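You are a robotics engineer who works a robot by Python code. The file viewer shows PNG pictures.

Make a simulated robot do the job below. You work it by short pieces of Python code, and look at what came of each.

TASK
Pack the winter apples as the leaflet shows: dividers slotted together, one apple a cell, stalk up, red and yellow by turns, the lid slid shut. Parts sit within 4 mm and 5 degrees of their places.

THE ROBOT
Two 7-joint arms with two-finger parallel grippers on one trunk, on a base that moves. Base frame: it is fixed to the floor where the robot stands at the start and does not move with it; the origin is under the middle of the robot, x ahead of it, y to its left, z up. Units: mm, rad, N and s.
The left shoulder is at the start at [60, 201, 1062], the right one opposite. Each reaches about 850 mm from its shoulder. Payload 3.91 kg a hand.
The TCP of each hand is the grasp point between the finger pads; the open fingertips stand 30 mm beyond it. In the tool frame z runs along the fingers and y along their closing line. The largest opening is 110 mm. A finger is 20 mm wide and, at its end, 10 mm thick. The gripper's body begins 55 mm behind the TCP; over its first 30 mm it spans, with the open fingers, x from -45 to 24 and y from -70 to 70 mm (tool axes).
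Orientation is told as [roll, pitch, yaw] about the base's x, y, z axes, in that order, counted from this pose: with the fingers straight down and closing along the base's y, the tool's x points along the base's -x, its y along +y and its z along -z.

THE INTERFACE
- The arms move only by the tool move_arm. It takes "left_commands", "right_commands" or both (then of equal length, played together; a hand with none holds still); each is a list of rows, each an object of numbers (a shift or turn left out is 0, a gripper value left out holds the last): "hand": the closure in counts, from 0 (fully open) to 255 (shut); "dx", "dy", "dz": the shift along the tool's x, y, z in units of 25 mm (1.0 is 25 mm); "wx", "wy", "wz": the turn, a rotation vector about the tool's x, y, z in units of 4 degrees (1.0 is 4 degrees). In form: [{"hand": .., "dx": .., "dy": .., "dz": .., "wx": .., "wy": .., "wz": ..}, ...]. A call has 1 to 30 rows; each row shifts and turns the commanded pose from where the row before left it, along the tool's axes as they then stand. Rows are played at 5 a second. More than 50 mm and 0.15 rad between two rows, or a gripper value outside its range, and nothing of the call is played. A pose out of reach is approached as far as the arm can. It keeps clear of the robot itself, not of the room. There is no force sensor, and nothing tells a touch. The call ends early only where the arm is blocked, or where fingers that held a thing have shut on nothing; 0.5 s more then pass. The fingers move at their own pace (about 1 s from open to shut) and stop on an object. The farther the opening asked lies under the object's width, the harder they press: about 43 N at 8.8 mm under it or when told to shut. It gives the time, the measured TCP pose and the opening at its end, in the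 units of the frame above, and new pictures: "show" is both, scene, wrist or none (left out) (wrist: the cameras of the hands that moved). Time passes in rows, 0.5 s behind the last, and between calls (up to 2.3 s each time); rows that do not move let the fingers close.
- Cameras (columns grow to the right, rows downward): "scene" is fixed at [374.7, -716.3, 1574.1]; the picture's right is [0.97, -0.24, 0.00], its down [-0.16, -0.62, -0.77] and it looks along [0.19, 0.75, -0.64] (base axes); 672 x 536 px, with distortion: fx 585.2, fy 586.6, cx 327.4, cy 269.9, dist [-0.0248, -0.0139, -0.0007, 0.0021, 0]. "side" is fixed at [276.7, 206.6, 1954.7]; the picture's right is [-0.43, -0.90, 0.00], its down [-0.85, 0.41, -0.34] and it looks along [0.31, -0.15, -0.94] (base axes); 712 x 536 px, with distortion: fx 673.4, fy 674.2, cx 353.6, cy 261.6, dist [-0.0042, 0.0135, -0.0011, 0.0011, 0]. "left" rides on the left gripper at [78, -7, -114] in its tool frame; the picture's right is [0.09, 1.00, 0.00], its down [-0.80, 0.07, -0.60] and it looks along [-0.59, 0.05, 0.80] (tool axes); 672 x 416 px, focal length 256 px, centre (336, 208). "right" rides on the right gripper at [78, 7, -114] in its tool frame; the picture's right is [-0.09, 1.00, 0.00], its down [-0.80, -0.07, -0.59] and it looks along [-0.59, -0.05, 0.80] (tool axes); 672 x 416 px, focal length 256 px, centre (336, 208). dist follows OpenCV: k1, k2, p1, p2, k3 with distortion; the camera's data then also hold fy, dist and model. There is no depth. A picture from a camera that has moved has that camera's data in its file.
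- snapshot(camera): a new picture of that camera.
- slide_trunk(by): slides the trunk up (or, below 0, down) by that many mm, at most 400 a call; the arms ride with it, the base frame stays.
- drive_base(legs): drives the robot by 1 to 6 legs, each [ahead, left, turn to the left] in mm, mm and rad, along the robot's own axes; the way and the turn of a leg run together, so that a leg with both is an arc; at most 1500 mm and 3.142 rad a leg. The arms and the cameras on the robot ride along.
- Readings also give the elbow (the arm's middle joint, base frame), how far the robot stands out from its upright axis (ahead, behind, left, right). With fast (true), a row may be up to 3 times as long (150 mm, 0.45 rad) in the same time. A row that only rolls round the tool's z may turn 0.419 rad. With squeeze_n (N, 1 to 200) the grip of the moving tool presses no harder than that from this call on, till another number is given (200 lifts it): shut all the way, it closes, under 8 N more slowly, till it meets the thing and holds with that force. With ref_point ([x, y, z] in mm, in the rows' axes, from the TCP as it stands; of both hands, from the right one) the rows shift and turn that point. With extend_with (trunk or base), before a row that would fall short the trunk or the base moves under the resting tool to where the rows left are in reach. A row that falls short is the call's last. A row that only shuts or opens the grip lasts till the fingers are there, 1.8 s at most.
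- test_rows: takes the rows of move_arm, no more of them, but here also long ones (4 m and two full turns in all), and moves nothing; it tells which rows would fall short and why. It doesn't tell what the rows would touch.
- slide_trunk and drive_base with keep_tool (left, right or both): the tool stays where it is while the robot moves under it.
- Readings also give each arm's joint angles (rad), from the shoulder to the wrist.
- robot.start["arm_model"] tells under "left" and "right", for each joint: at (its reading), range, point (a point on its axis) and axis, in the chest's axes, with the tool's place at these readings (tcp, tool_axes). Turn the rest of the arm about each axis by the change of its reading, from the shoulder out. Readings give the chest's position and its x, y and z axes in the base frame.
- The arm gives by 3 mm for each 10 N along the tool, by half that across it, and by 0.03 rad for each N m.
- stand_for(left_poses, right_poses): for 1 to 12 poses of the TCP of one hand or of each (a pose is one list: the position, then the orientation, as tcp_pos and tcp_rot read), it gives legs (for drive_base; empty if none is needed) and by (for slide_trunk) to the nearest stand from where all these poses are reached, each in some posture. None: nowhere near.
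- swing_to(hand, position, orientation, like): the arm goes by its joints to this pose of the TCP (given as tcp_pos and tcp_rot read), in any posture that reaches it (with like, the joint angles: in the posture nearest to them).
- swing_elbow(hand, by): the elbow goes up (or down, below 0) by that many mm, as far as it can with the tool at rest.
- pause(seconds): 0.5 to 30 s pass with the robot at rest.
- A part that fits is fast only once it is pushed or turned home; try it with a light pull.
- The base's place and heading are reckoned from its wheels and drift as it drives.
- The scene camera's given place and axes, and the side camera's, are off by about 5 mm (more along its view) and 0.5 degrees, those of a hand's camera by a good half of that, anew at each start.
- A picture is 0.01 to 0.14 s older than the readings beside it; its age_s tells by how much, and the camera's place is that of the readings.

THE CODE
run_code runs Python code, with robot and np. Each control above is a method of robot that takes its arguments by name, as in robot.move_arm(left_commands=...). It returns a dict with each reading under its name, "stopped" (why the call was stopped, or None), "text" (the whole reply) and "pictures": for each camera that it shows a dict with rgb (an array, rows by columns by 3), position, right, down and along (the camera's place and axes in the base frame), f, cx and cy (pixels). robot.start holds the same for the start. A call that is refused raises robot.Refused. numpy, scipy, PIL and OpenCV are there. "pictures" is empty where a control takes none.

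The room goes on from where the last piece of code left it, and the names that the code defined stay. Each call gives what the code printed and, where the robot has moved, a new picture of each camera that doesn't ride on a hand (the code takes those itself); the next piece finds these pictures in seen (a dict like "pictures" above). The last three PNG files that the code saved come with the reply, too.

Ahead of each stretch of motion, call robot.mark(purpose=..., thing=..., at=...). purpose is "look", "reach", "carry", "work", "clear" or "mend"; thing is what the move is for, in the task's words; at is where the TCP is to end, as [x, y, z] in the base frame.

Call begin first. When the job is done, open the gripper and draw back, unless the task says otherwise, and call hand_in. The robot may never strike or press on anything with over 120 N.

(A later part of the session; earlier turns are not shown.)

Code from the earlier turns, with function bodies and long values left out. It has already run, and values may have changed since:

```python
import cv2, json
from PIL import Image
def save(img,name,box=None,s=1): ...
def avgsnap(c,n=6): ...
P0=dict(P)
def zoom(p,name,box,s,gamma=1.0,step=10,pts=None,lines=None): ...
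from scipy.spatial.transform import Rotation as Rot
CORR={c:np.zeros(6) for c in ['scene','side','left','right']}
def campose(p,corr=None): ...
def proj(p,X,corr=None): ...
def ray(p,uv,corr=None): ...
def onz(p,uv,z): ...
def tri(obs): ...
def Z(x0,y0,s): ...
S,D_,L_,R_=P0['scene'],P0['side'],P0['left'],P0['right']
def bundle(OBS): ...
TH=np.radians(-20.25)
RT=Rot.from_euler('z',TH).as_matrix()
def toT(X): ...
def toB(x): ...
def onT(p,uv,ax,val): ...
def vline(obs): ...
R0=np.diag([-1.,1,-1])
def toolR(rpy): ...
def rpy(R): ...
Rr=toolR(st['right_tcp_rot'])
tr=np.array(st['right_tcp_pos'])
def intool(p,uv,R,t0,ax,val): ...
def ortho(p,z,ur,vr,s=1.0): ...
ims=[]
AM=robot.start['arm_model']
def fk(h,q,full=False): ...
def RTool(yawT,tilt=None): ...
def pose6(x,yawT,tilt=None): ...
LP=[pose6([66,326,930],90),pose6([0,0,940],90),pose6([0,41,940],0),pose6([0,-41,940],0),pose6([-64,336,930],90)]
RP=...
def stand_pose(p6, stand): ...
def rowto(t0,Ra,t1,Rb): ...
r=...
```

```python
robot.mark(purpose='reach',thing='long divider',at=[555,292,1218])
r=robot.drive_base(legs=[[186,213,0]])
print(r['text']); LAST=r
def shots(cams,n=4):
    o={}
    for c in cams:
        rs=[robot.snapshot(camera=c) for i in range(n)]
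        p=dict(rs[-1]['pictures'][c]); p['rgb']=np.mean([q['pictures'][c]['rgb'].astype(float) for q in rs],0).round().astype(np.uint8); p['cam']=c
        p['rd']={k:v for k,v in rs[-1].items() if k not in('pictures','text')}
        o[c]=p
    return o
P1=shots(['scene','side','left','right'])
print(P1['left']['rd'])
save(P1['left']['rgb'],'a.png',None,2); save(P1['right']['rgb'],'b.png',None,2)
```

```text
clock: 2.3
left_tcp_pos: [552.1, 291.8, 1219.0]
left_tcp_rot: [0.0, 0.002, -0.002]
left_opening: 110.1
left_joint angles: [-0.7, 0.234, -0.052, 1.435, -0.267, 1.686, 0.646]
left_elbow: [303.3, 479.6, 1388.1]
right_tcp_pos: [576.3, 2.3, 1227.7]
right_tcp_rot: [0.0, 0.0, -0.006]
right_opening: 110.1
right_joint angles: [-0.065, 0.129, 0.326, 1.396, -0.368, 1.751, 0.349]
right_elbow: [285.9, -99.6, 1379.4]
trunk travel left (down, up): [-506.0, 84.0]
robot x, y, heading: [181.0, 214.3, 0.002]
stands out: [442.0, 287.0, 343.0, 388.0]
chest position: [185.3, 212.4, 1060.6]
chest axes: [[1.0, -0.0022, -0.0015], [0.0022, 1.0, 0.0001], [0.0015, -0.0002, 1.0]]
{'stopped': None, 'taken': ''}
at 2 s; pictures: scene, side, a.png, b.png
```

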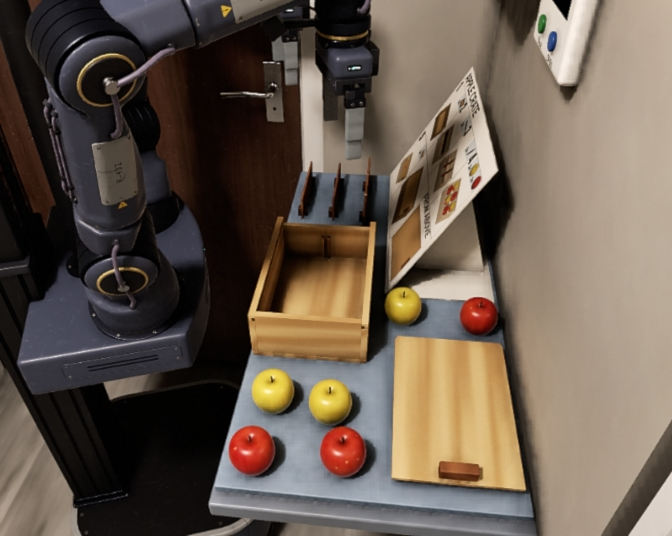

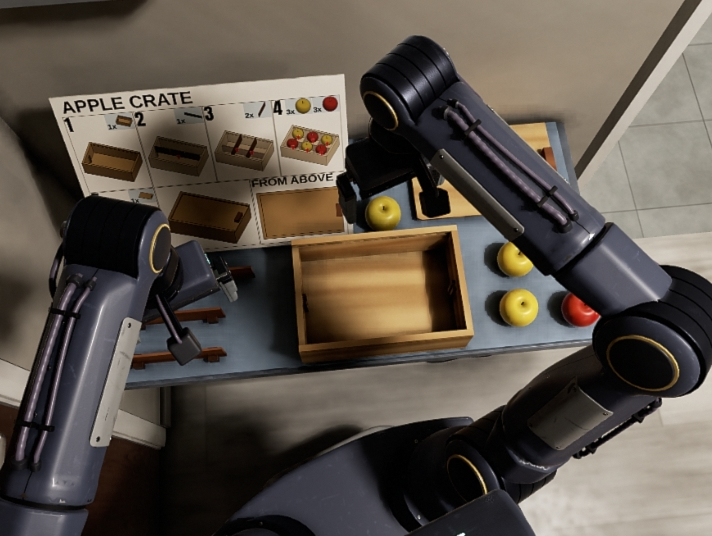

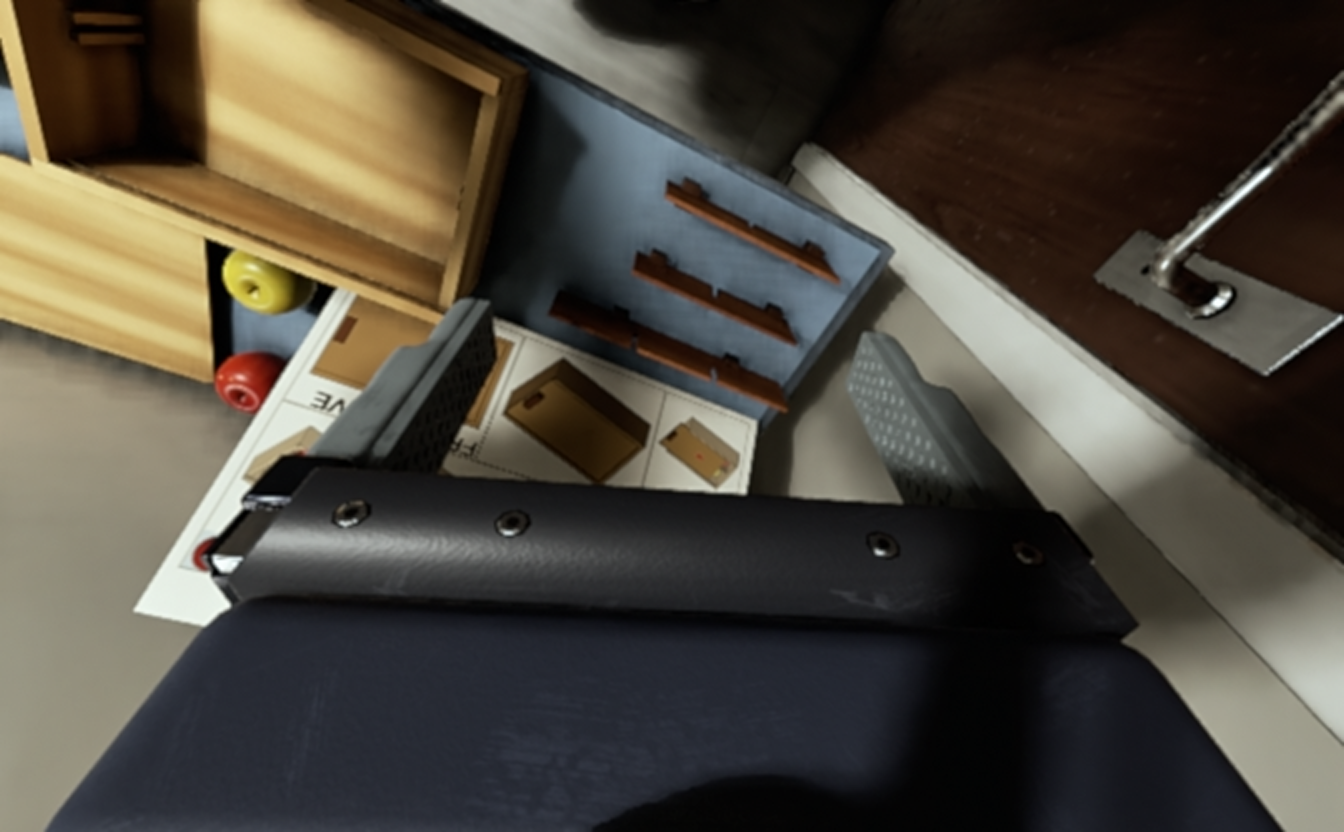

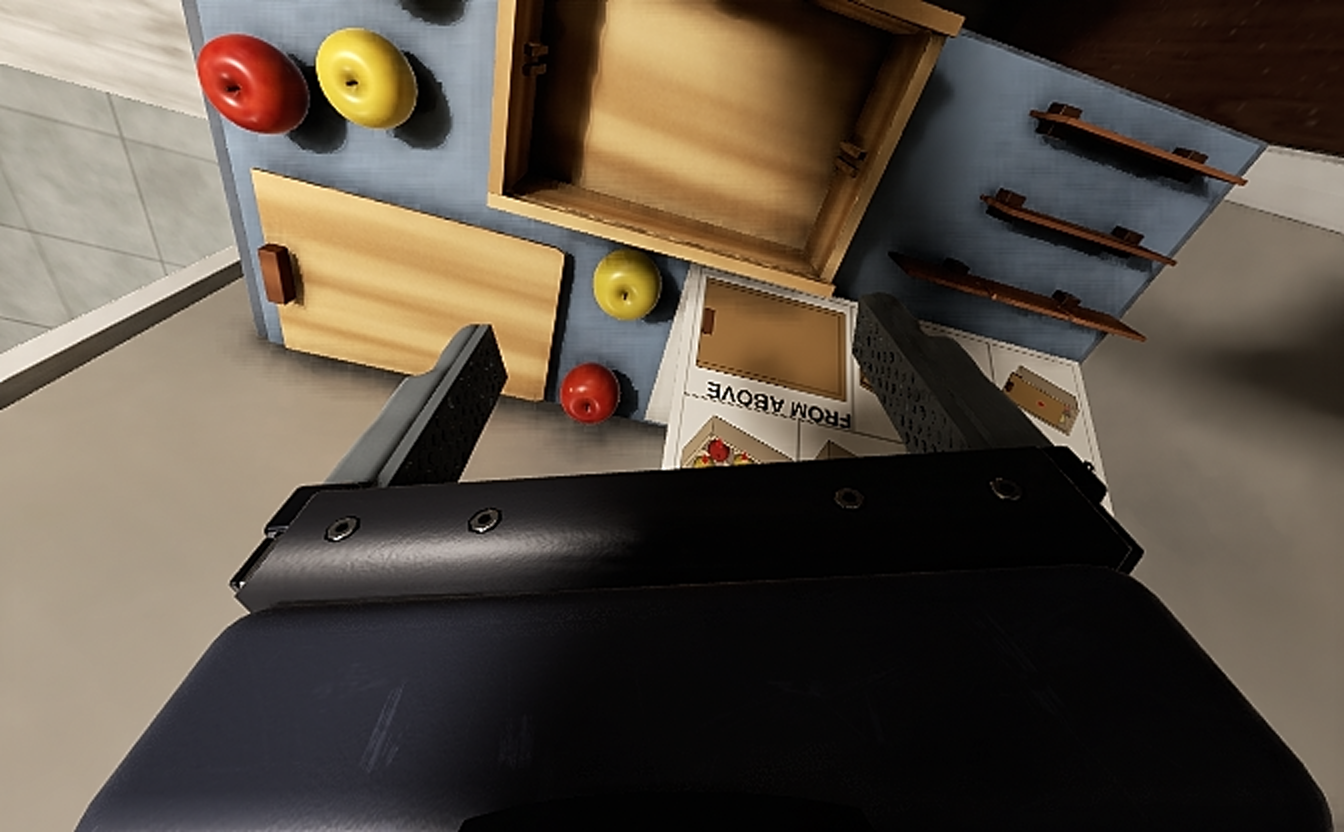

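```python
from scipy.ndimage import map_coordinates
PAR=dict(cu=0,cv=0,ca=0,W=91,L=133.5,tw=10,te=10,zt=959.5,zf=881,zm=871.3,zl=950.5,zg=956,gd=4.5,g=3,gt=4,gl=6,gz=929,
 Lu=66.5,Lv=326.3,La=0,Ll=0,Lz=0,Lp=0,Au=0.8,Av=336.2,Aa=0,Al=0,Az=0,Ap=0,Bu=-64.5,Bv=336.5,Ba=0,Bl=0,Bz=0,Bp=0,LL=122,SL=79.5,dt=2,dh=48,sp=42,sw=3,
 du=218.7,dv=-338.2,da=0,dz=889.3,dp=0,dr=0,dw=85,dl=255,dth=4,hw=24.5,h0=6,h1=20,hh=17,
 mu0=-95.3,mu1=313.2,mv0=-364.3,mv1=455,ma=0, ox=0,oy=0,oa=0)
for c in CORR:
    for i in range(6): PAR[f'{c}{i}']=float(CORR[c][i]*(1000 if i>2 else 1))
def Rm(a=0,l=0,p=0): return Rot.from_euler('yxz',[l,p,a],degrees=True).as_matrix()
def model(q):
    o={}
    W_,L,tw,te=q['W'],q['L'],q['tw'],q['te']; zt,zf,zm=q['zt'],q['zf'],q['zm']; wi=W_-tw; li=L-te
    b=[[-W_,-wi,-L,L,zm,q['zl']],[wi,W_,-L,L,zm,q['zl']],[-W_,-wi,-L,L,q['zg'],zt],[wi,W_,-L,L,q['zg'],zt],
       [-W_,-wi-q['gd'],-L,L,q['zl'],q['zg']],[wi+q['gd'],W_,-L,L,q['zl'],q['zg']],
       [-wi,wi,-L,-li,zm,zt],[-wi,wi,li,L,zm,q['zl']],[-wi,wi,-li,li,zm,zf]]
    for s in(-1,1):
        for e in(-1,1): b.append(sorted([s*q['g'],s*(q['g']+q['gt'])])+sorted([e*li,e*(li-q['gl'])])+[zf,q['gz']])
    o['crate']=(Rm(q['ca']),np.array([q['cu'],q['cv'],0]),np.array(b))
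    t,h,LL,SL,sp,sw=q['dt'],q['dh'],q['LL'],q['SL'],q['sp'],q['sw']
    bl=np.array([[-t,t,-LL,LL,-h,-h/2],[-t,t,-LL,-sp-sw,-h/2,0],[-t,t,-sp+sw,sp-sw,-h/2,0],[-t,t,sp+sw,LL,-h/2,0]])
    bs=np.array([[-t,t,-SL,SL,-h/2,0],[-t,t,-SL,-sw,-h,-h/2],[-t,t,sw,SL,-h,-h/2]])
    for k in [k[:-1] for k in q if k[0] in 'LAB' and k.endswith('u')]:
        o[k]=(Rm(q[k+'a'],q[k+'l'],q[k+'p']),np.array([q[k+'u'],q[k+'v'],zm+h+q[k+'z']]),bl if k[0]=='L' else bs)
    bd=np.array([[-q['dw'],q['dw'],0,q['dl'],-q['dth'],0],[-q['hw'],q['hw'],q['h0'],q['h1'],0,q['hh']]])
    for k in [k[:-1] for k in q if k[0]=='d' and k.endswith('u')]:
        o[k]=(Rm(q[k+'a'],q[k+'r'],q[k+'p']),np.array([q[k+'u'],q[k+'v'],q[k+'z']]),bd)
    o['mat']=(Rm(q['ma']),np.zeros(3),np.array([[q['mu0'],q['mu1'],q['mv0'],q['mv1'],zm-1,zm]]))
    return o
def corr_of(p,q):
    c=np.array([q[f"{p['cam']}{i}"] for i in range(6)],float)
    if 'id' in p and f"{p['id']}_0" in q: c=c+np.array([q[f"{p['id']}_{i}"] for i in range(6)])
    c[3:]/=1000; return c
def pT(p,X,q=None):
    q=q or PAR; X=np.asarray(X,float)
    if p.get('old'): X=X@Rm(q['oa']).T+np.array([q['ox'],q['oy'],0])
    return proj(p,toB(X),corr_of(p,q))
def camT(p,q=None):
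    q=q or PAR; R,t=campose(p,corr_of(p,q)); return RT.T@R,toT(t)
def inside(M,objs,X):
    r=np.zeros(len(X),bool)
    for k in objs:
        R,t,b=M[k]; x=(X-t)@R
        r|=((x[:,None,:]>b[None,:,0::2])&(x[:,None,:]<b[None,:,1::2])).all(2).any(1)
    return r
def occluded(M,objs,X,C):
    r=np.zeros(len(X),bool)
    for k in objs:
        R,t,b=M[k]; x=(X-t)@R; d=(C-X)@R; n=np.linalg.norm(d,axis=1,keepdims=True); d=d/n; d[np.abs(d)<1e-9]=1e-9
        t0=(b[None,:,0::2]+.02-x[:,None])/d[:,None]; t1=(b[None,:,1::2]-.02-x[:,None])/d[:,None]
        lo=np.minimum(t0,t1).max(2); hi=np.maximum(t0,t1).min(2)
        r|=((hi>lo)&(hi>0.05)&(lo<n)).any(1)
    return r
def handboxes(rd,h):
    R=RT.T@toolR(rd[h+'_tcp_rot']); t=toT(rd[h+'_tcp_pos']); o=rd[h+'_opening']/2
    return (R,t,np.array([[-12.5,12.5,o-2,o+18,-60,33],[-12.5,12.5,-o-18,-o+2,-60,33],[-45,27,-80,80,-135,-53],[-55,55,-55,55,-260,-135]]))
def samples(p,q=None,step=3.0):
    q=q or PAR; M=model(q); Rc,C=camT(p,q); objs=list(p['objs']); occ=list(objs)
    for h in('left','right'): M['h'+h]=handboxes(p['rd'],h); occ.append('h'+h)
    out=[]
    for k in objs:
        R,t,B=M[k]
        for bi,b in enumerate(B):
            lo,hi=b[0::2],b[1::2]
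            for ax in range(3):
                a1,a2=[a for a in range(3) if a!=ax]
                for s1 in(0,1):
                    for s2 in(0,1):
                        if k=='mat' and (ax==2 or s2==0): continue
                        f=np.zeros(3); f[a1]=s1; f[a2]=s2; f[ax]=.5
                        mid=(lo+f*(hi-lo))@R.T+t
                        n=max(1,int((hi[ax]-lo[ax])*p['f']/max(60,np.linalg.norm(mid-C))/step))
                        F=np.tile(f,(n,1)); F[:,ax]=(np.arange(n)+.5)/n
                        X=(lo+F*(hi-lo))@R.T+t
                        cnt=sum(inside(M,[k],X+.05*(e1*R[:,a1]+e2*R[:,a2])).astype(int) for e1 in(-1,1) for e2 in(-1,1))
                        ok=((cnt==1)|(cnt==3))&(((X-C)@Rc)[:,2]>20)
                        if not ok.any(): continue
                        ok&=~occluded(M,occ,X,C)
                        uv=pT(p,X,q); tg=pT(p,X+R[:,ax]*.5,q)-uv; tg/=np.linalg.norm(tg,axis=1,keepdims=True)+1e-12
                        H,Wd=p['rgb'].shape[:2]; ok&=(uv[:,0]>4)&(uv[:,0]<Wd-5)&(uv[:,1]>4)&(uv[:,1]<H-5)
                        for i in np.where(ok)[0]: out.append((k,bi,F[i],uv[i],tg[i],cnt[i]))
    return out
def measure(p,rng=2.5,sep=2.6,thr=5):
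    sm=samples(p); img=p['rgb'].astype(float)
    if not sm: p['m']=None; return 0
    UV=np.array([s[3] for s in sm]); TG=np.array([s[4] for s in sm]); N=np.stack([-TG[:,1],TG[:,0]],1)
    dd=UV[None]-UV[:,None]; dn=np.abs((dd*N[:,None]).sum(2)); dt=np.abs((dd*TG[:,None]).sum(2))
    near=np.where((dt<2.5)&(dn>0.25),dn,99).min(1)
    s=np.arange(-rng-1,rng+1.01,.25); a=np.array([-1.5,-.5,.5,1.5])
    Pn=UV[:,None,None]+N[:,None,None]*s[None,:,None,None]+TG[:,None,None]*a[None,None,:,None]
    pr=np.stack([map_coordinates(img[...,c],[Pn[...,1],Pn[...,0]],order=3,mode='nearest').mean(2) for c in range(3)],2)
    g=np.linalg.norm(pr[:,6:]-pr[:,:-6],axis=2)/1.5/1.73; s2=s[3:-3]
    keep=[];me=[];wt=[]
    for i in range(len(sm)):
        if near[i]<sep or sm[i][0] in p.get('skip',()): continue
        if 'mask' in p and any(cv2.pointPolygonTest(np.float32(m),tuple(map(float,UV[i])),False)>=0 for m in p['mask']): continue
        lim=min(rng,near[i]*.5); gi=np.where(np.abs(s2)<=lim,g[i],0); j=gi.argmax()
        if gi[j]<thr or g[i,j-1]>g[i,j] or g[i,j+1]>g[i,j]: continue
        y0,y1,y2=g[i,j-1:j+2]; d=s2[j]+.25*.5*(y0-y2)/(y0-2*y1+y2-1e-9)
        keep.append(i); me.append(UV[i]+N[i]*d); wt.append(min(1,gi[j]/20)*(0.6 if sm[i][5]==3 else 1))
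    p['m']=dict(k=np.array([sm[i][0] for i in keep]),b=np.array([sm[i][1] for i in keep]),F=np.array([sm[i][2] for i in keep]),N=N[keep],me=np.array(me),w=np.array(wt)) if keep else None
    return len(keep)
def edge_res(p,q,M):
    m=p['m']
    if m is None: return np.zeros(0)
    X=np.zeros((len(m['b']),3))
    for k in set(m['k']):
        I=m['k']==k; R,t,B=M[k]; b=B[m['b'][I]]; X[I]=(b[:,0::2]+m['F'][I]*(b[:,1::2]-b[:,0::2]))@R.T+t
    return ((pT(p,X,q)-m['me'])*m['N']).sum(1)
PICS=[]
def addpic(p,id,objs,rd,old=False):
    p['id']=id; p['objs']=objs; p['rd']={k:v for k,v in rd.items() if k not in('pictures','text','arm_model')}; p['old']=old
    if p['cam'] in('left','right'):
        for i in range(6): PAR.setdefault(f'{id}_{i}',0.)
    PICS[:]=[x for x in PICS if x['id']!=id]+[p]
PRI={}
EXTRA=[]
def prior(k):
    if k in PRI: return PRI[k]
    if '_' in k: return 0,(0.4 if int(k[-1])<3 else 1.0)
    for c in CORR:
        if k.startswith(c): return 0,((6 if int(k[-1])<3 else 8) if c in('scene','side') else (2 if int(k[-1])<3 else 4))
    return {'ox':(0,5),'oy':(0,5),'oa':(0,.4)}.get(k,(PAR[k],3))
def fit(pics,keys,sig=0.9):
    keys=list(keys); pr=np.array([prior(k) for k in keys],float)
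    def parts(q,only=None,M=None):
        M=M or model(q); return [edge_res(p,q,M)*(p['m']['w'] if p['m'] else 1) if (only is None or only(p)) else None for p in pics]
    x=np.array([PAR[k] for k in keys],float)
    for it in range(3):
        q=dict(PAR); q.update(zip(keys,x)); M0=model(q); r0=parts(q,M=M0); r=np.concatenate(r0); J=np.zeros((len(r),len(keys)))
        e0=np.concatenate([np.zeros(0)]+[f(q) for f in EXTRA]); Je=np.zeros((len(e0),len(keys)))
        for j,k in enumerate(keys):
            q2=dict(q); q2[k]+=.01
            if '_' in k: r1_=parts(q2,lambda p:p['id']==k[:-2],M0)
            elif k[:-1] in CORR: r1_=parts(q2,lambda p:p['cam']==k[:-1],M0)
            else: r1_=parts(q2)
            J[:,j]=np.concatenate([(a-b)/.01 if a is not None else 0*b for a,b in zip(r1_,r0)])
            if len(e0): Je[:,j]=(np.concatenate([f(q2) for f in EXTRA])-e0)/.01
        dx=np.zeros(len(keys))
        for _ in range(8):
            w=1/(1+((r+J@dx)/.35)**2)/sig**2
            H=J.T@(J*w[:,None])+np.diag(1/pr[:,1]**2)+Je.T@Je
            dx=-np.linalg.solve(H,J.T@(w*r)+(x-pr[:,0])/pr[:,1]**2+Je.T@e0)
        x=x+dx
        if np.abs(dx).max()<.3: break
    PAR.update(zip(keys,map(float,x))); sd=np.sqrt(np.diag(np.linalg.inv(H)))
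    for c in CORR: CORR[c]=np.array([PAR[f'{c}{i}']/(1000 if i>2 else 1) for i in range(6)])
    return dict(zip(keys,sd))
def report(sd,pics=()):
    print('  '.join(f'{k}={PAR[k]:.2f}±{s:.2f}' for k,s in sd.items() if '_' not in k))
    M=model(PAR); print([(p['id'],len(edge_res(p,PAR,M)),float(np.median(np.abs(edge_res(p,PAR,M))).round(2))) for p in pics if p['m']])
def overlay(p,name,box,s,gamma=.65,meas=False):
    im=zoom(p,None,box,s,gamma,10 if s>4 else 20)
    for sm in samples(p,step=1.5):
        u,v=sm[3]; cv2.circle(im,(int(round((u-box[0]+.5)*s-.5)),int(round((v-box[1]+.5)*s-.5))),1,(0,255,255),-1)
    if meas and p.get('m'):
        for u,v in p['m']['me']: cv2.circle(im,(int(round((u-box[0]+.5)*s-.5)),int(round((v-box[1]+.5)*s-.5))),1,(255,0,255),-1)
    if name: Image.fromarray(im).save(name)
    return im
ALL=['crate','L','A','B','d','mat']
for c in P0: addpic(P0[c],'p0'+c[:2],ALL,robot.start,old=c in('left','right'))
for c in P1: addpic(P1[c],'p1'+c[:2],ALL,LAST)
P0['side']['mask']=[[(378,300),(412,272),(500,285),(500,536),(355,536),(355,370)]]
P1['side']['mask']=[[(60,190),(175,195),(245,265),(240,305),(205,310),(205,370),(130,536),(0,536)],[(335,170),(400,30),(460,40),(712,300),(712,536),(500,420),(590,330),(490,245),(410,222)]]
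GEO=[k for k in PAR if k not in('Lz','Lp','Az','Ap','Bz','Bp','dp','dr','dth','gd')]
for rng,sep in [(4,5),(2.5,2.6),(1.5,2.2)]:
    print([measure(p,rng,sep) for p in PICS]); sd=fit(PICS,GEO)
report(sd,PICS)
overlay(P1['right'],'a.png',(230,0,640,200),4); overlay(P1['left'],'b.png',(0,0,460,230),3); overlay(P1['scene'],'c.png',(235,145,405,375),5)
```

```text
[633, 504, 264, 337, 638, 439, 367, 465]
[784, 723, 303, 515, 795, 552, 523, 629]
[803, 699, 388, 515, 806, 535, 553, 628]
cu=-0.81±0.91  cv=-1.79±0.93  ca=-0.09±0.12  W=90.99±0.21  L=133.14±0.30  tw=9.92±0.13  te=10.11±0.14  zt=960.90±1.03  zf=881.12±1.19  zm=873.30±1.12  zl=948.79±1.06  zg=956.00±3.00  g=2.80±0.32  gt=5.65±0.55  gl=5.04±0.80  gz=929.43±2.63  Lu=65.02±1.09  Lv=323.25±1.61  La=-0.09±0.16  Ll=0.39±0.52  Au=-0.12±1.07  Av=333.71±1.57  Aa=-0.15±0.21  Al=0.08±0.47  Bu=-65.28±1.06  Bv=334.38±1.88  Ba=-0.10±0.20  Bl=-0.22±0.49  LL=121.63±1.39  SL=79.13±1.29  dt=2.03±0.08  dh=48.12±1.03  sp=42.02±3.00  sw=2.93±2.94  du=217.98±1.34  dv=-340.51±1.38  da=-0.11±0.13  dz=890.94±1.14  dw=84.68±0.21  dl=254.91±0.73  hw=24.28±0.51  h0=4.33±0.41  h1=19.54±0.42  hh=17.28±0.47  mu0=-96.28±0.94  mu1=312.68±1.18  mv0=-367.00±1.31  mv1=451.90±1.31  ma=-0.08±0.12  ox=0.78±0.82  oy=3.65±0.84  oa=-0.00±0.07  scene0=-1.62±2.12  scene1=2.61±1.30  scene2=1.18±2.22  scene3=5.26±0.79  scene4=-0.76±1.82  scene5=3.86±1.54  side0=-0.30±1.76  side1=2.94±1.78  side2=-2.85±2.15  side3=-2.74±1.47  side4=5.83±1.43  side5=1.28±2.00  left0=1.09±1.11  left1=-0.62±1.12  left2=1.48±1.11  left3=-2.81±1.65  left4=1.39±1.65  left5=1.57±1.86  right0=0.40±1.02  right1=1.98±1.07  right2=-0.28±1.07  right3=0.06±1.53  right4=1.15±1.52  right5=-2.06±1.84
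[('p0sc', 803, 0.11), ('p0si', 699, 0.13), ('p0le', 388, 0.14), ('p0ri', 515, 0.14), ('p1sc', 806, 0.09), ('p1si', 535, 0.13), ('p1le', 553, 0.15), ('p1ri', 628, 0.11)]
at 2 s; pictures: a.png, b.png, c.png
```

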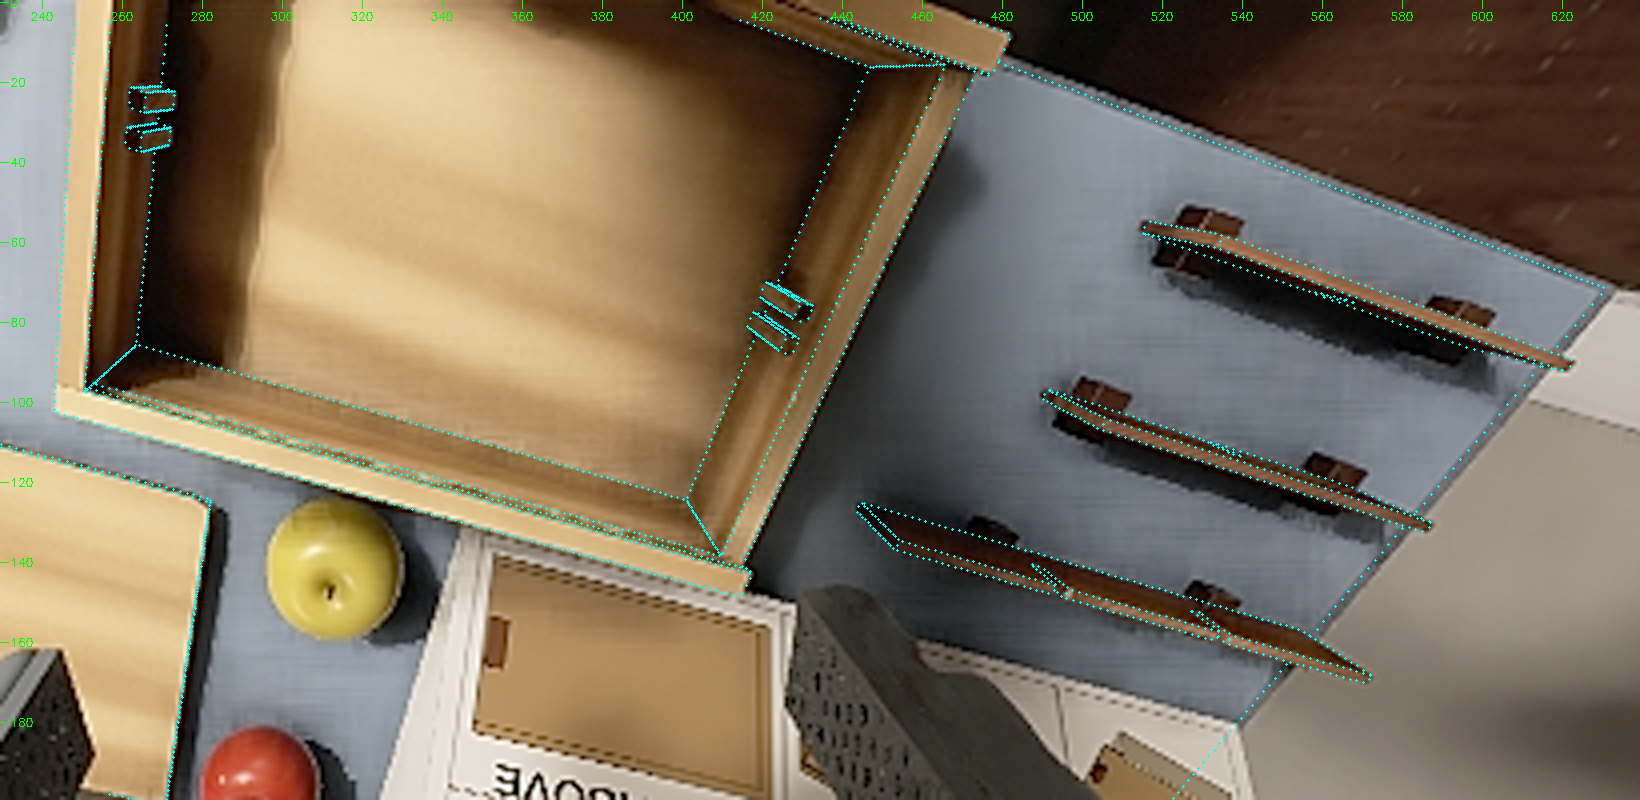

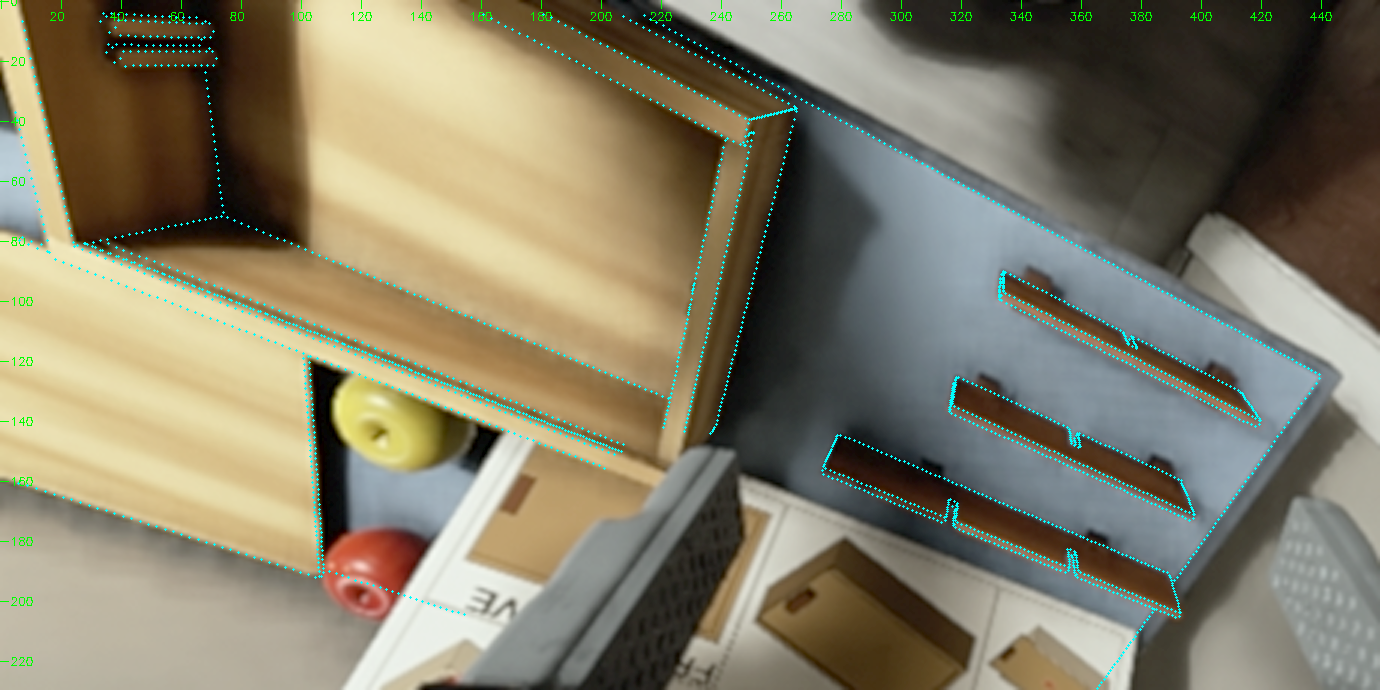

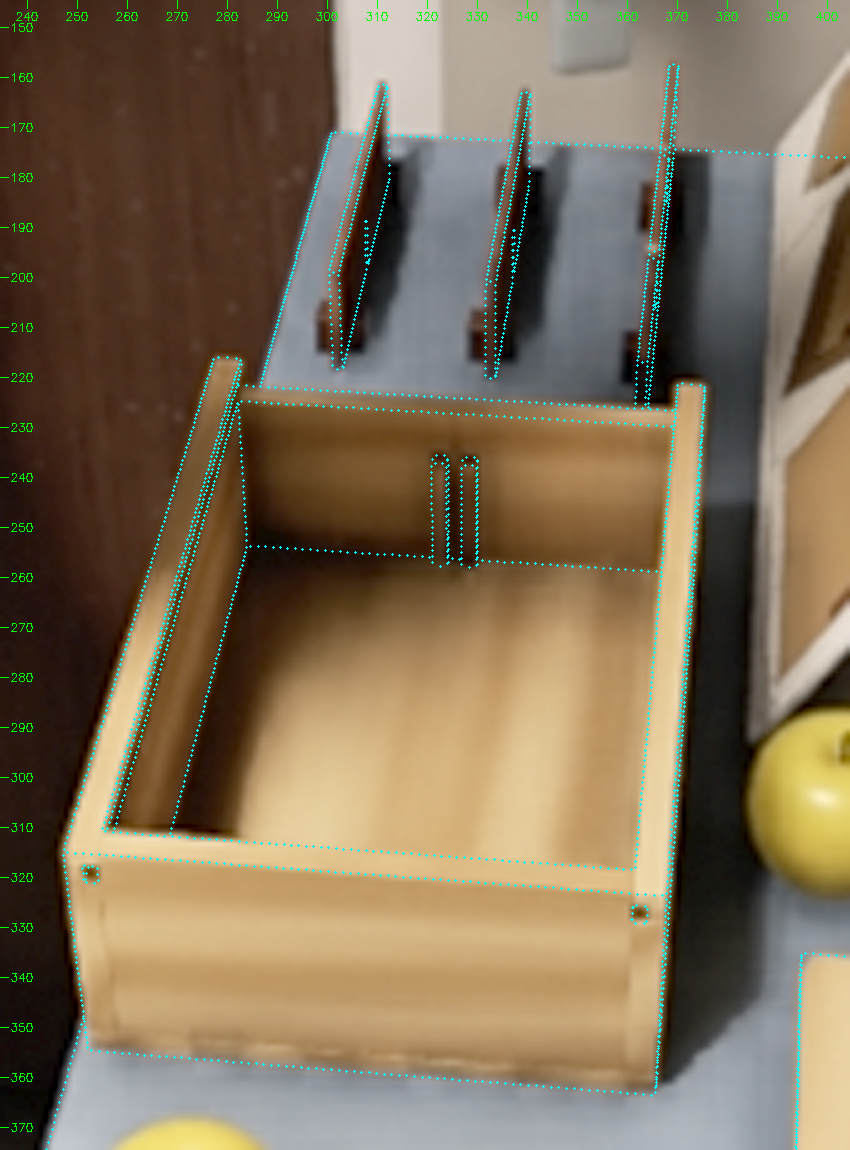

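```python
def RTt(yaw,tilt=None): return RT.T@RTool(yaw,tilt)
def cur(h,rd=None):
    rd=rd or LAST; return toT(rd[h+'_tcp_pos']),RT.T@toolR(rd[h+'_tcp_rot'])
def ang(R): return Rot.from_matrix(R@R0).as_euler('zyx',degrees=True)[::-1]   # tilt about u, about v, yaw
def where(h):
    t,R=cur(h); print(h,t,ang(R),'open',LAST[h+'_opening'],'q',LAST[h+'_joint angles'],'elbow',toT(LAST[h+'_elbow']).round(),'stopped',LAST['stopped'])
def cnt(w): return float(np.clip(255*(1-w/110),0,255))
def plan(start,wps,vmax=44,wmax=0.135,blend=30,acc=16,grip=None,vend=None):
    # wps: list of (pos,R); smooth path with rounded corners, eased ends
    Ps=np.array([start[0]]+[w[0] for w in wps],float); Rs=[start[1]]+[w[1] for w in wps]
    seg=[max(np.linalg.norm(Ps[i+1]-Ps[i]),Rot.from_matrix(Rs[i].T@Rs[i+1]).magnitude()*vmax/wmax,1e-3) for i in range(len(wps))]
    cs=np.r_[0,np.cumsum(seg)]; T=cs[-1]
    def at(s):
        i=min(np.searchsorted(cs,s,'right')-1,len(seg)-1); f=(s-cs[i])/seg[i]
        return Ps[i]+f*(Ps[i+1]-Ps[i]),Rs[i]@Rot.from_rotvec(f*Rot.from_matrix(Rs[i].T@Rs[i+1]).as_rotvec()).as_matrix()
    def sm(s):
        b=min(blend,s,T-s)
        if b<1e-6: return at(min(max(s,0),T))
        o=[at(x) for x in np.linspace(s-b,s+b,9)]
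        return np.mean([a for a,_ in o],0),Rot.from_matrix(np.array([a for _,a in o])).mean().as_matrix()
    n=1
    while True:
        k=np.arange(n); v=np.minimum(np.minimum((k+.6)*acc,(n-k-.4)*(vend or acc)),vmax)
        if v.sum()>=T: break
        n+=1
    ss=np.cumsum(v)*T/v.sum(); ss[-1]=T
    poses=[start]+[sm(s) for s in ss]
    rows=[rowto(*poses[i],*poses[i+1]) for i in range(n)]
    if grip is not None:
        w,f=grip if isinstance(grip,tuple) else (grip,0); rows[min(n-1,int(f*n))]['hand']=cnt(w)
    return rows,poses
def run(left=None,right=None,**kw):
    global LAST
    n=max(len(left or []),len(right or []))
    for i in range(0,n,30):
        a={}
        for h,rw in(('left',left),('right',right)):
            if rw: a[h+'_commands']=(rw+[dict(dx=0.)]*(n-len(rw)))[i:i+30]
        LAST=robot.move_arm(**a,**kw)
        if LAST['stopped']: print('STOPPED',LAST['text']); break
    for h,rw in(('left',left),('right',right)):
        if rw: where(h)
    extra=[l for l in LAST['text'].split('\n') if not l.startswith(('clock','left_','right_','trunk','robot x','stands','chest'))]
    if extra: print(extra)
    return LAST
def mark(purpose,thing,x): robot.mark(purpose=purpose,thing=thing,at=[float(round(a,1)) for a in toB(x)])
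NP=[2]
def look(cams,objs,n=3):
    o=shots(cams,n)
    for c in o: addpic(o[c],f'p{NP[0]}{c[:2]}',objs,LAST)
    NP[0]+=1; return o
tL=np.array([65,323.3,990.])
rl,_=plan(cur('left'),[([60,320,1050],RTt(89.9)),(tL,RTt(89.9))],grip=26)
rr,_=plan(cur('right'),[([-65,-280,1215],RTt(20))])
print(len(rl),len(rr),robot.test_rows(left_commands=rl)['text'],robot.test_rows(right_commands=rr)['text'])
mark('reach','long divider',tL)
run(rl,rr)
P2=look(['left','right'],ALL)
overlay(P2['left'],'a.png',(100,0,572,270),3); overlay(P2['right'],'b.png',(272,50,672,270),4); save(P2['left']['rgb'],'c.png',None,2)
```

```text
13 10 every row is in reach every row is in reach
left [ 62.77 322.63 989.3 ] [-0.06 -0.06 89.81] open 26.0 q [-0.492, 0.75, -0.323, 1.388, -0.136, 1.119, 1.525] elbow [-220.  313. 1330.] stopped None
right [ -65.88 -280.05 1214.8 ] [-0.    0.   19.91] open 110.1 q [0.182, -0.405, -0.19, 1.634, -0.408, 1.759, -0.466] elbow [-374. -245. 1362.] stopped None
["left joints allow a turn about the tool's z of: [5.061, -2.269]", "right joints allow a turn about the tool's z of: [4.538, -2.967]"]
at 6 s; pictures: scene, side, a.png, b.png, c.png
```

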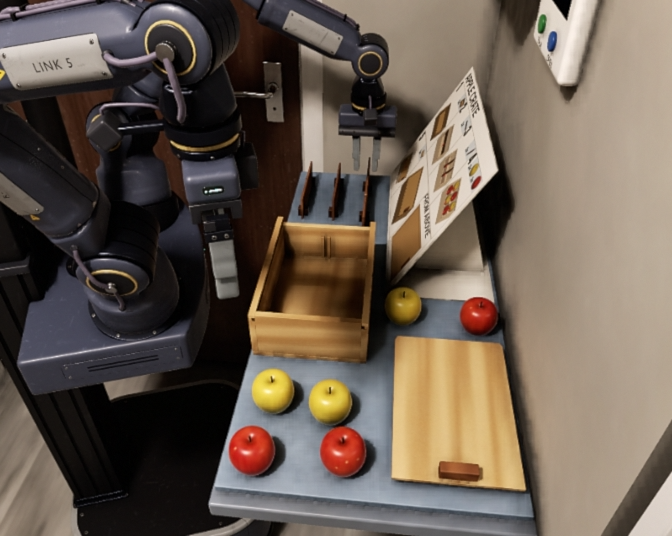

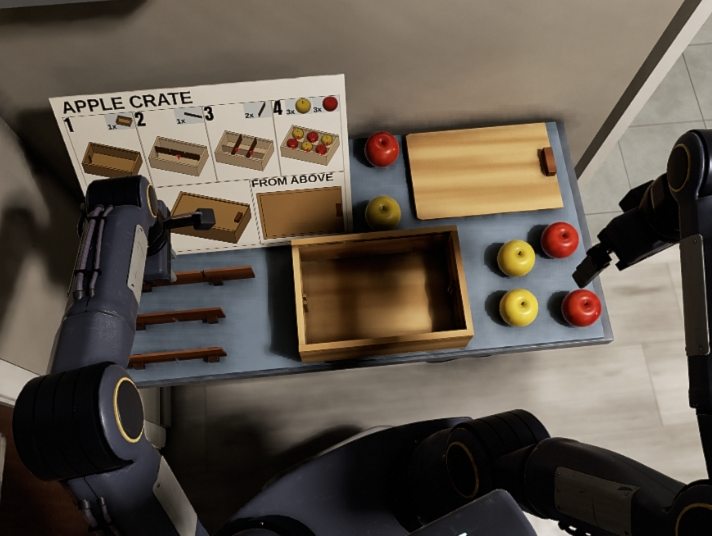

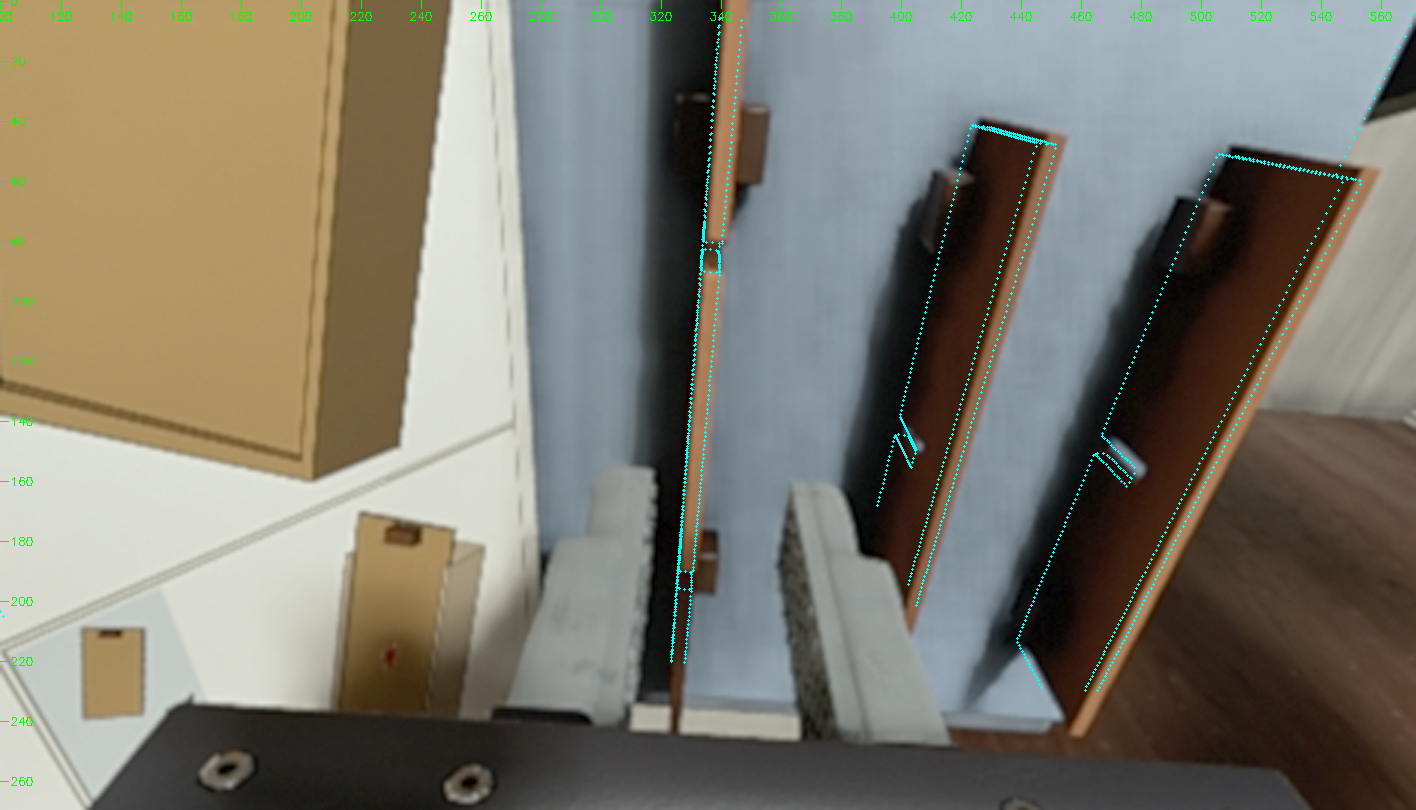

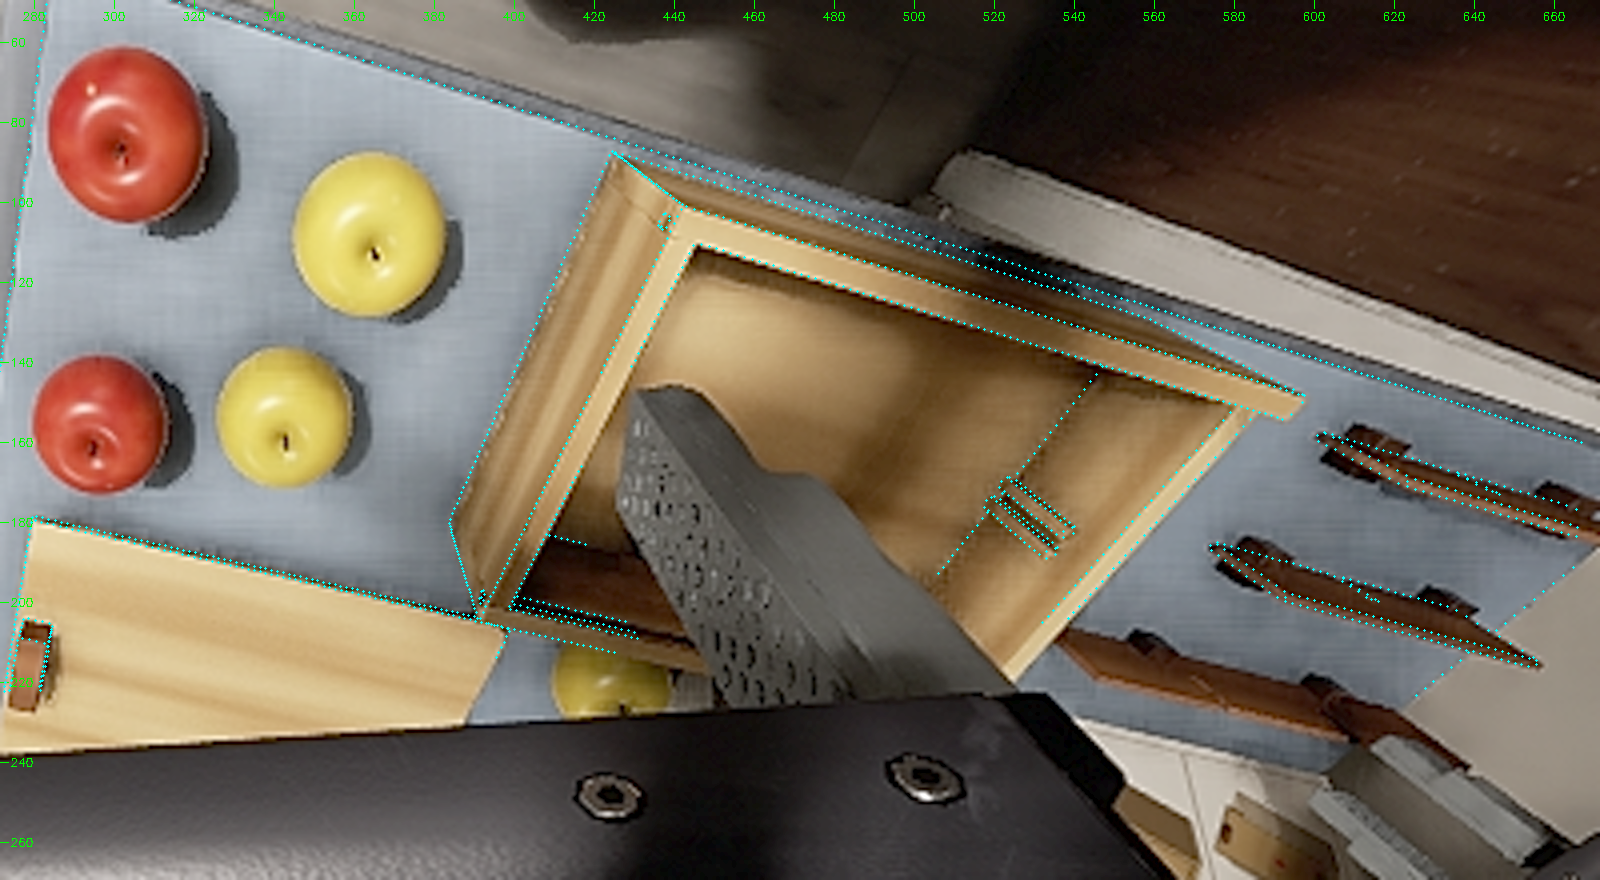

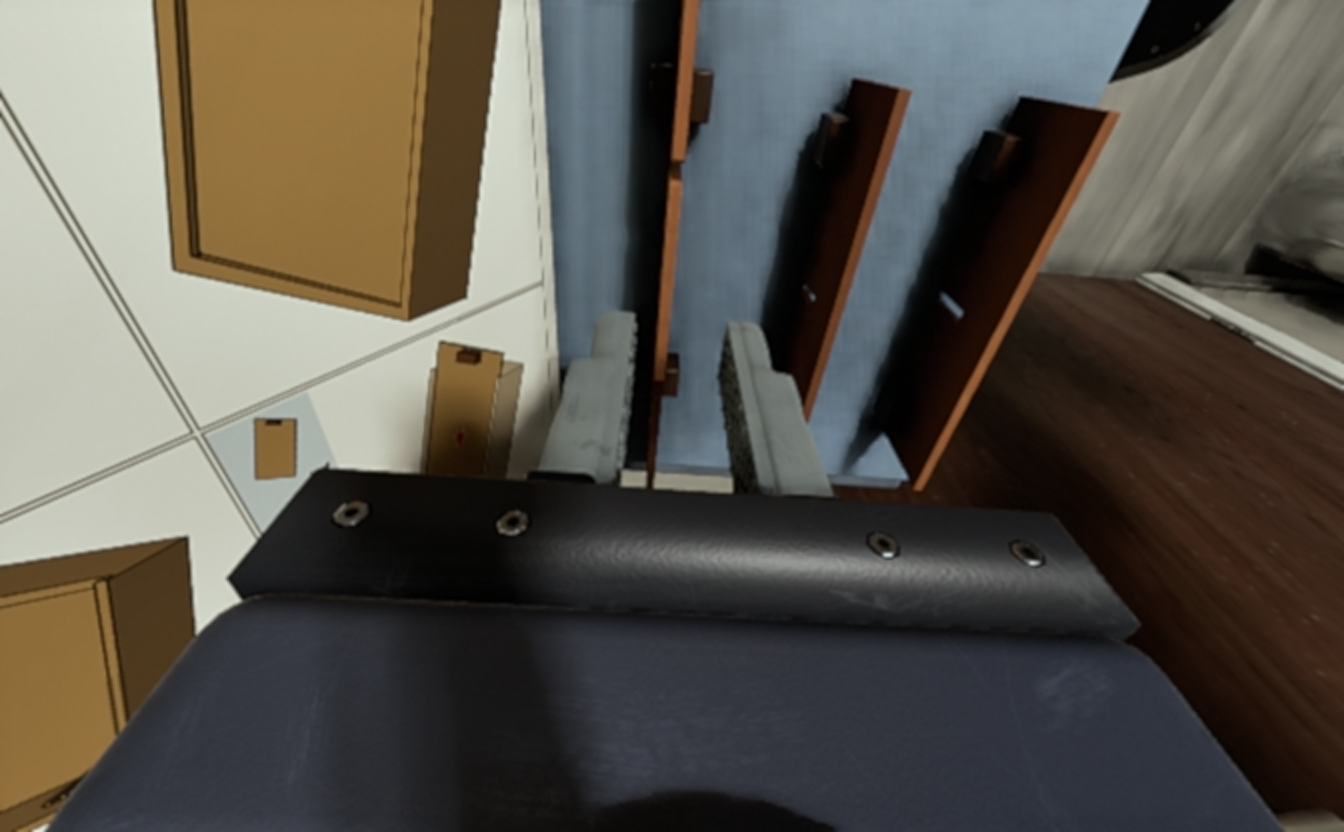

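```python
def allkeys(excl=()): return [k for k in PAR if k not in FIXED and k not in excl]
FIXED={'Lz','Lp','Az','Ap','Bz','Bp','dp','dr','dth','gd'}
for rng,sep in [(6,4),(3,2.6),(2,2.2)]:
    print([measure(p,rng,sep) for p in P2.values()]); sd=fit(PICS,allkeys())
[measure(p,1.5,2.2) for p in PICS]; sd=fit(PICS,allkeys())
report(sd,PICS); print({k:round(v,2) for k,v in PAR.items() if '_' in k})
overlay(P2['left'],'a.png',(280,0,580,260),5,meas=True); zoom(P2['left'],'b.png',(265,145,420,255),9,.7)
a=zoom(P1['left'],None,(190,135,270,245),9,.6); b=zoom(P1['left'],None,(410,150,490,260),9,.6); Image.fromarray(np.hstack([a,b])).save('c.png')
```

```text
[347, 376]
[299, 480]
[301, 522]
cu=-0.63±0.74  cv=-1.92±0.71  ca=-0.12±0.09  W=90.87±0.15  L=132.98±0.21  tw=9.90±0.12  te=10.08±0.13  zt=961.58±0.98  zf=881.89±1.09  zm=874.10±1.01  zl=949.53±1.00  zg=956.00±3.00  g=3.24±0.41  gt=4.70±0.82  gl=5.98±0.99  gz=931.02±2.55  Lu=64.42±0.72  Lv=322.28±1.27  La=-0.13±0.12  Ll=-0.46±0.32  Au=-0.31±0.72  Av=332.18±1.06  Aa=-0.21±0.14  Al=-0.32±0.33  Bu=-65.30±0.75  Bv=332.36±0.76  Ba=-0.14±0.13  Bl=-0.53±0.37  LL=121.18±1.21  SL=79.08±0.35  dt=2.02±0.05  dh=50.05±0.40  sp=41.70±1.43  sw=3.06±0.26  du=217.75±1.12  dv=-340.43±1.12  da=-0.15±0.10  dz=891.60±1.04  dw=84.61±0.16  dl=254.82±0.57  hw=24.19±0.50  h0=4.43±0.39  h1=19.61±0.40  hh=17.38±0.46  mu0=-95.84±0.76  mu1=312.58±0.91  mv0=-366.65±1.05  mv1=450.75±0.80  ma=-0.13±0.09  ox=0.53±0.62  oy=3.21±0.60  oa=0.02±0.06  scene0=-2.22±1.79  scene1=1.98±1.19  scene2=1.81±1.73  scene3=5.06±0.77  scene4=0.03±1.44  scene5=4.07±1.21  side0=-1.17±1.52  side1=2.92±1.68  side2=-1.62±1.61  side3=-2.41±1.41  side4=6.82±1.30  side5=1.63±1.44  left0=0.95±0.78  left1=-0.51±0.87  left2=1.89±0.92  left3=-2.78±1.46  left4=0.41±1.29  left5=1.28±1.45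  right0=0.08±0.88  right1=2.62±0.96  right2=-0.47±1.02  right3=1.33±1.32  right4=1.38±1.15  right5=-1.89±1.42
[('p0sc', 807, 0.11), ('p0si', 700, 0.13), ('p0le', 378, 0.13), ('p0ri', 521, 0.12), ('p1sc', 806, 0.1), ('p1si', 537, 0.11), ('p1le', 560, 0.15), ('p1ri', 650, 0.13), ('p2le', 298, 0.14), ('p2ri', 516, 0.12)]
{'p0le_0': 0.0, 'p0le_1': 0.21, 'p0le_2': -0.05, 'p0le_3': -0.6, 'p0le_4': -0.27, 'p0le_5': -0.13, 'p0ri_0': -0.05, 'p0ri_1': -0.2, 'p0ri_2': 0.04, 'p0ri_3': 0.51, 'p0ri_4': 0.03, 'p0ri_5': -0.32, 'p1le_0': -0.05, 'p1le_1': -0.2, 'p1le_2': 0.08, 'p1le_3': 0.48, 'p1le_4': 0.11, 'p1le_5': 0.55, 'p1ri_0': 0.01, 'p1ri_1': 0.39, 'p1ri_2': -0.12, 'p1ri_3': -1.09, 'p1ri_4': 0.34, 'p1ri_5': 0.03, 'p2le_0': 0.08, 'p2le_1': -0.03, 'p2le_2': 0.05, 'p2le_3': -0.05, 'p2le_4': 0.19, 'p2le_5': -0.34, 'p2ri_0': 0.04, 'p2ri_1': -0.08, 'p2ri_2': 0.06, 'p2ri_3': 0.67, 'p2ri_4': -0.29, 'p2ri_5': 0.17}
at 6 s; pictures: a.png, b.png, c.png
```

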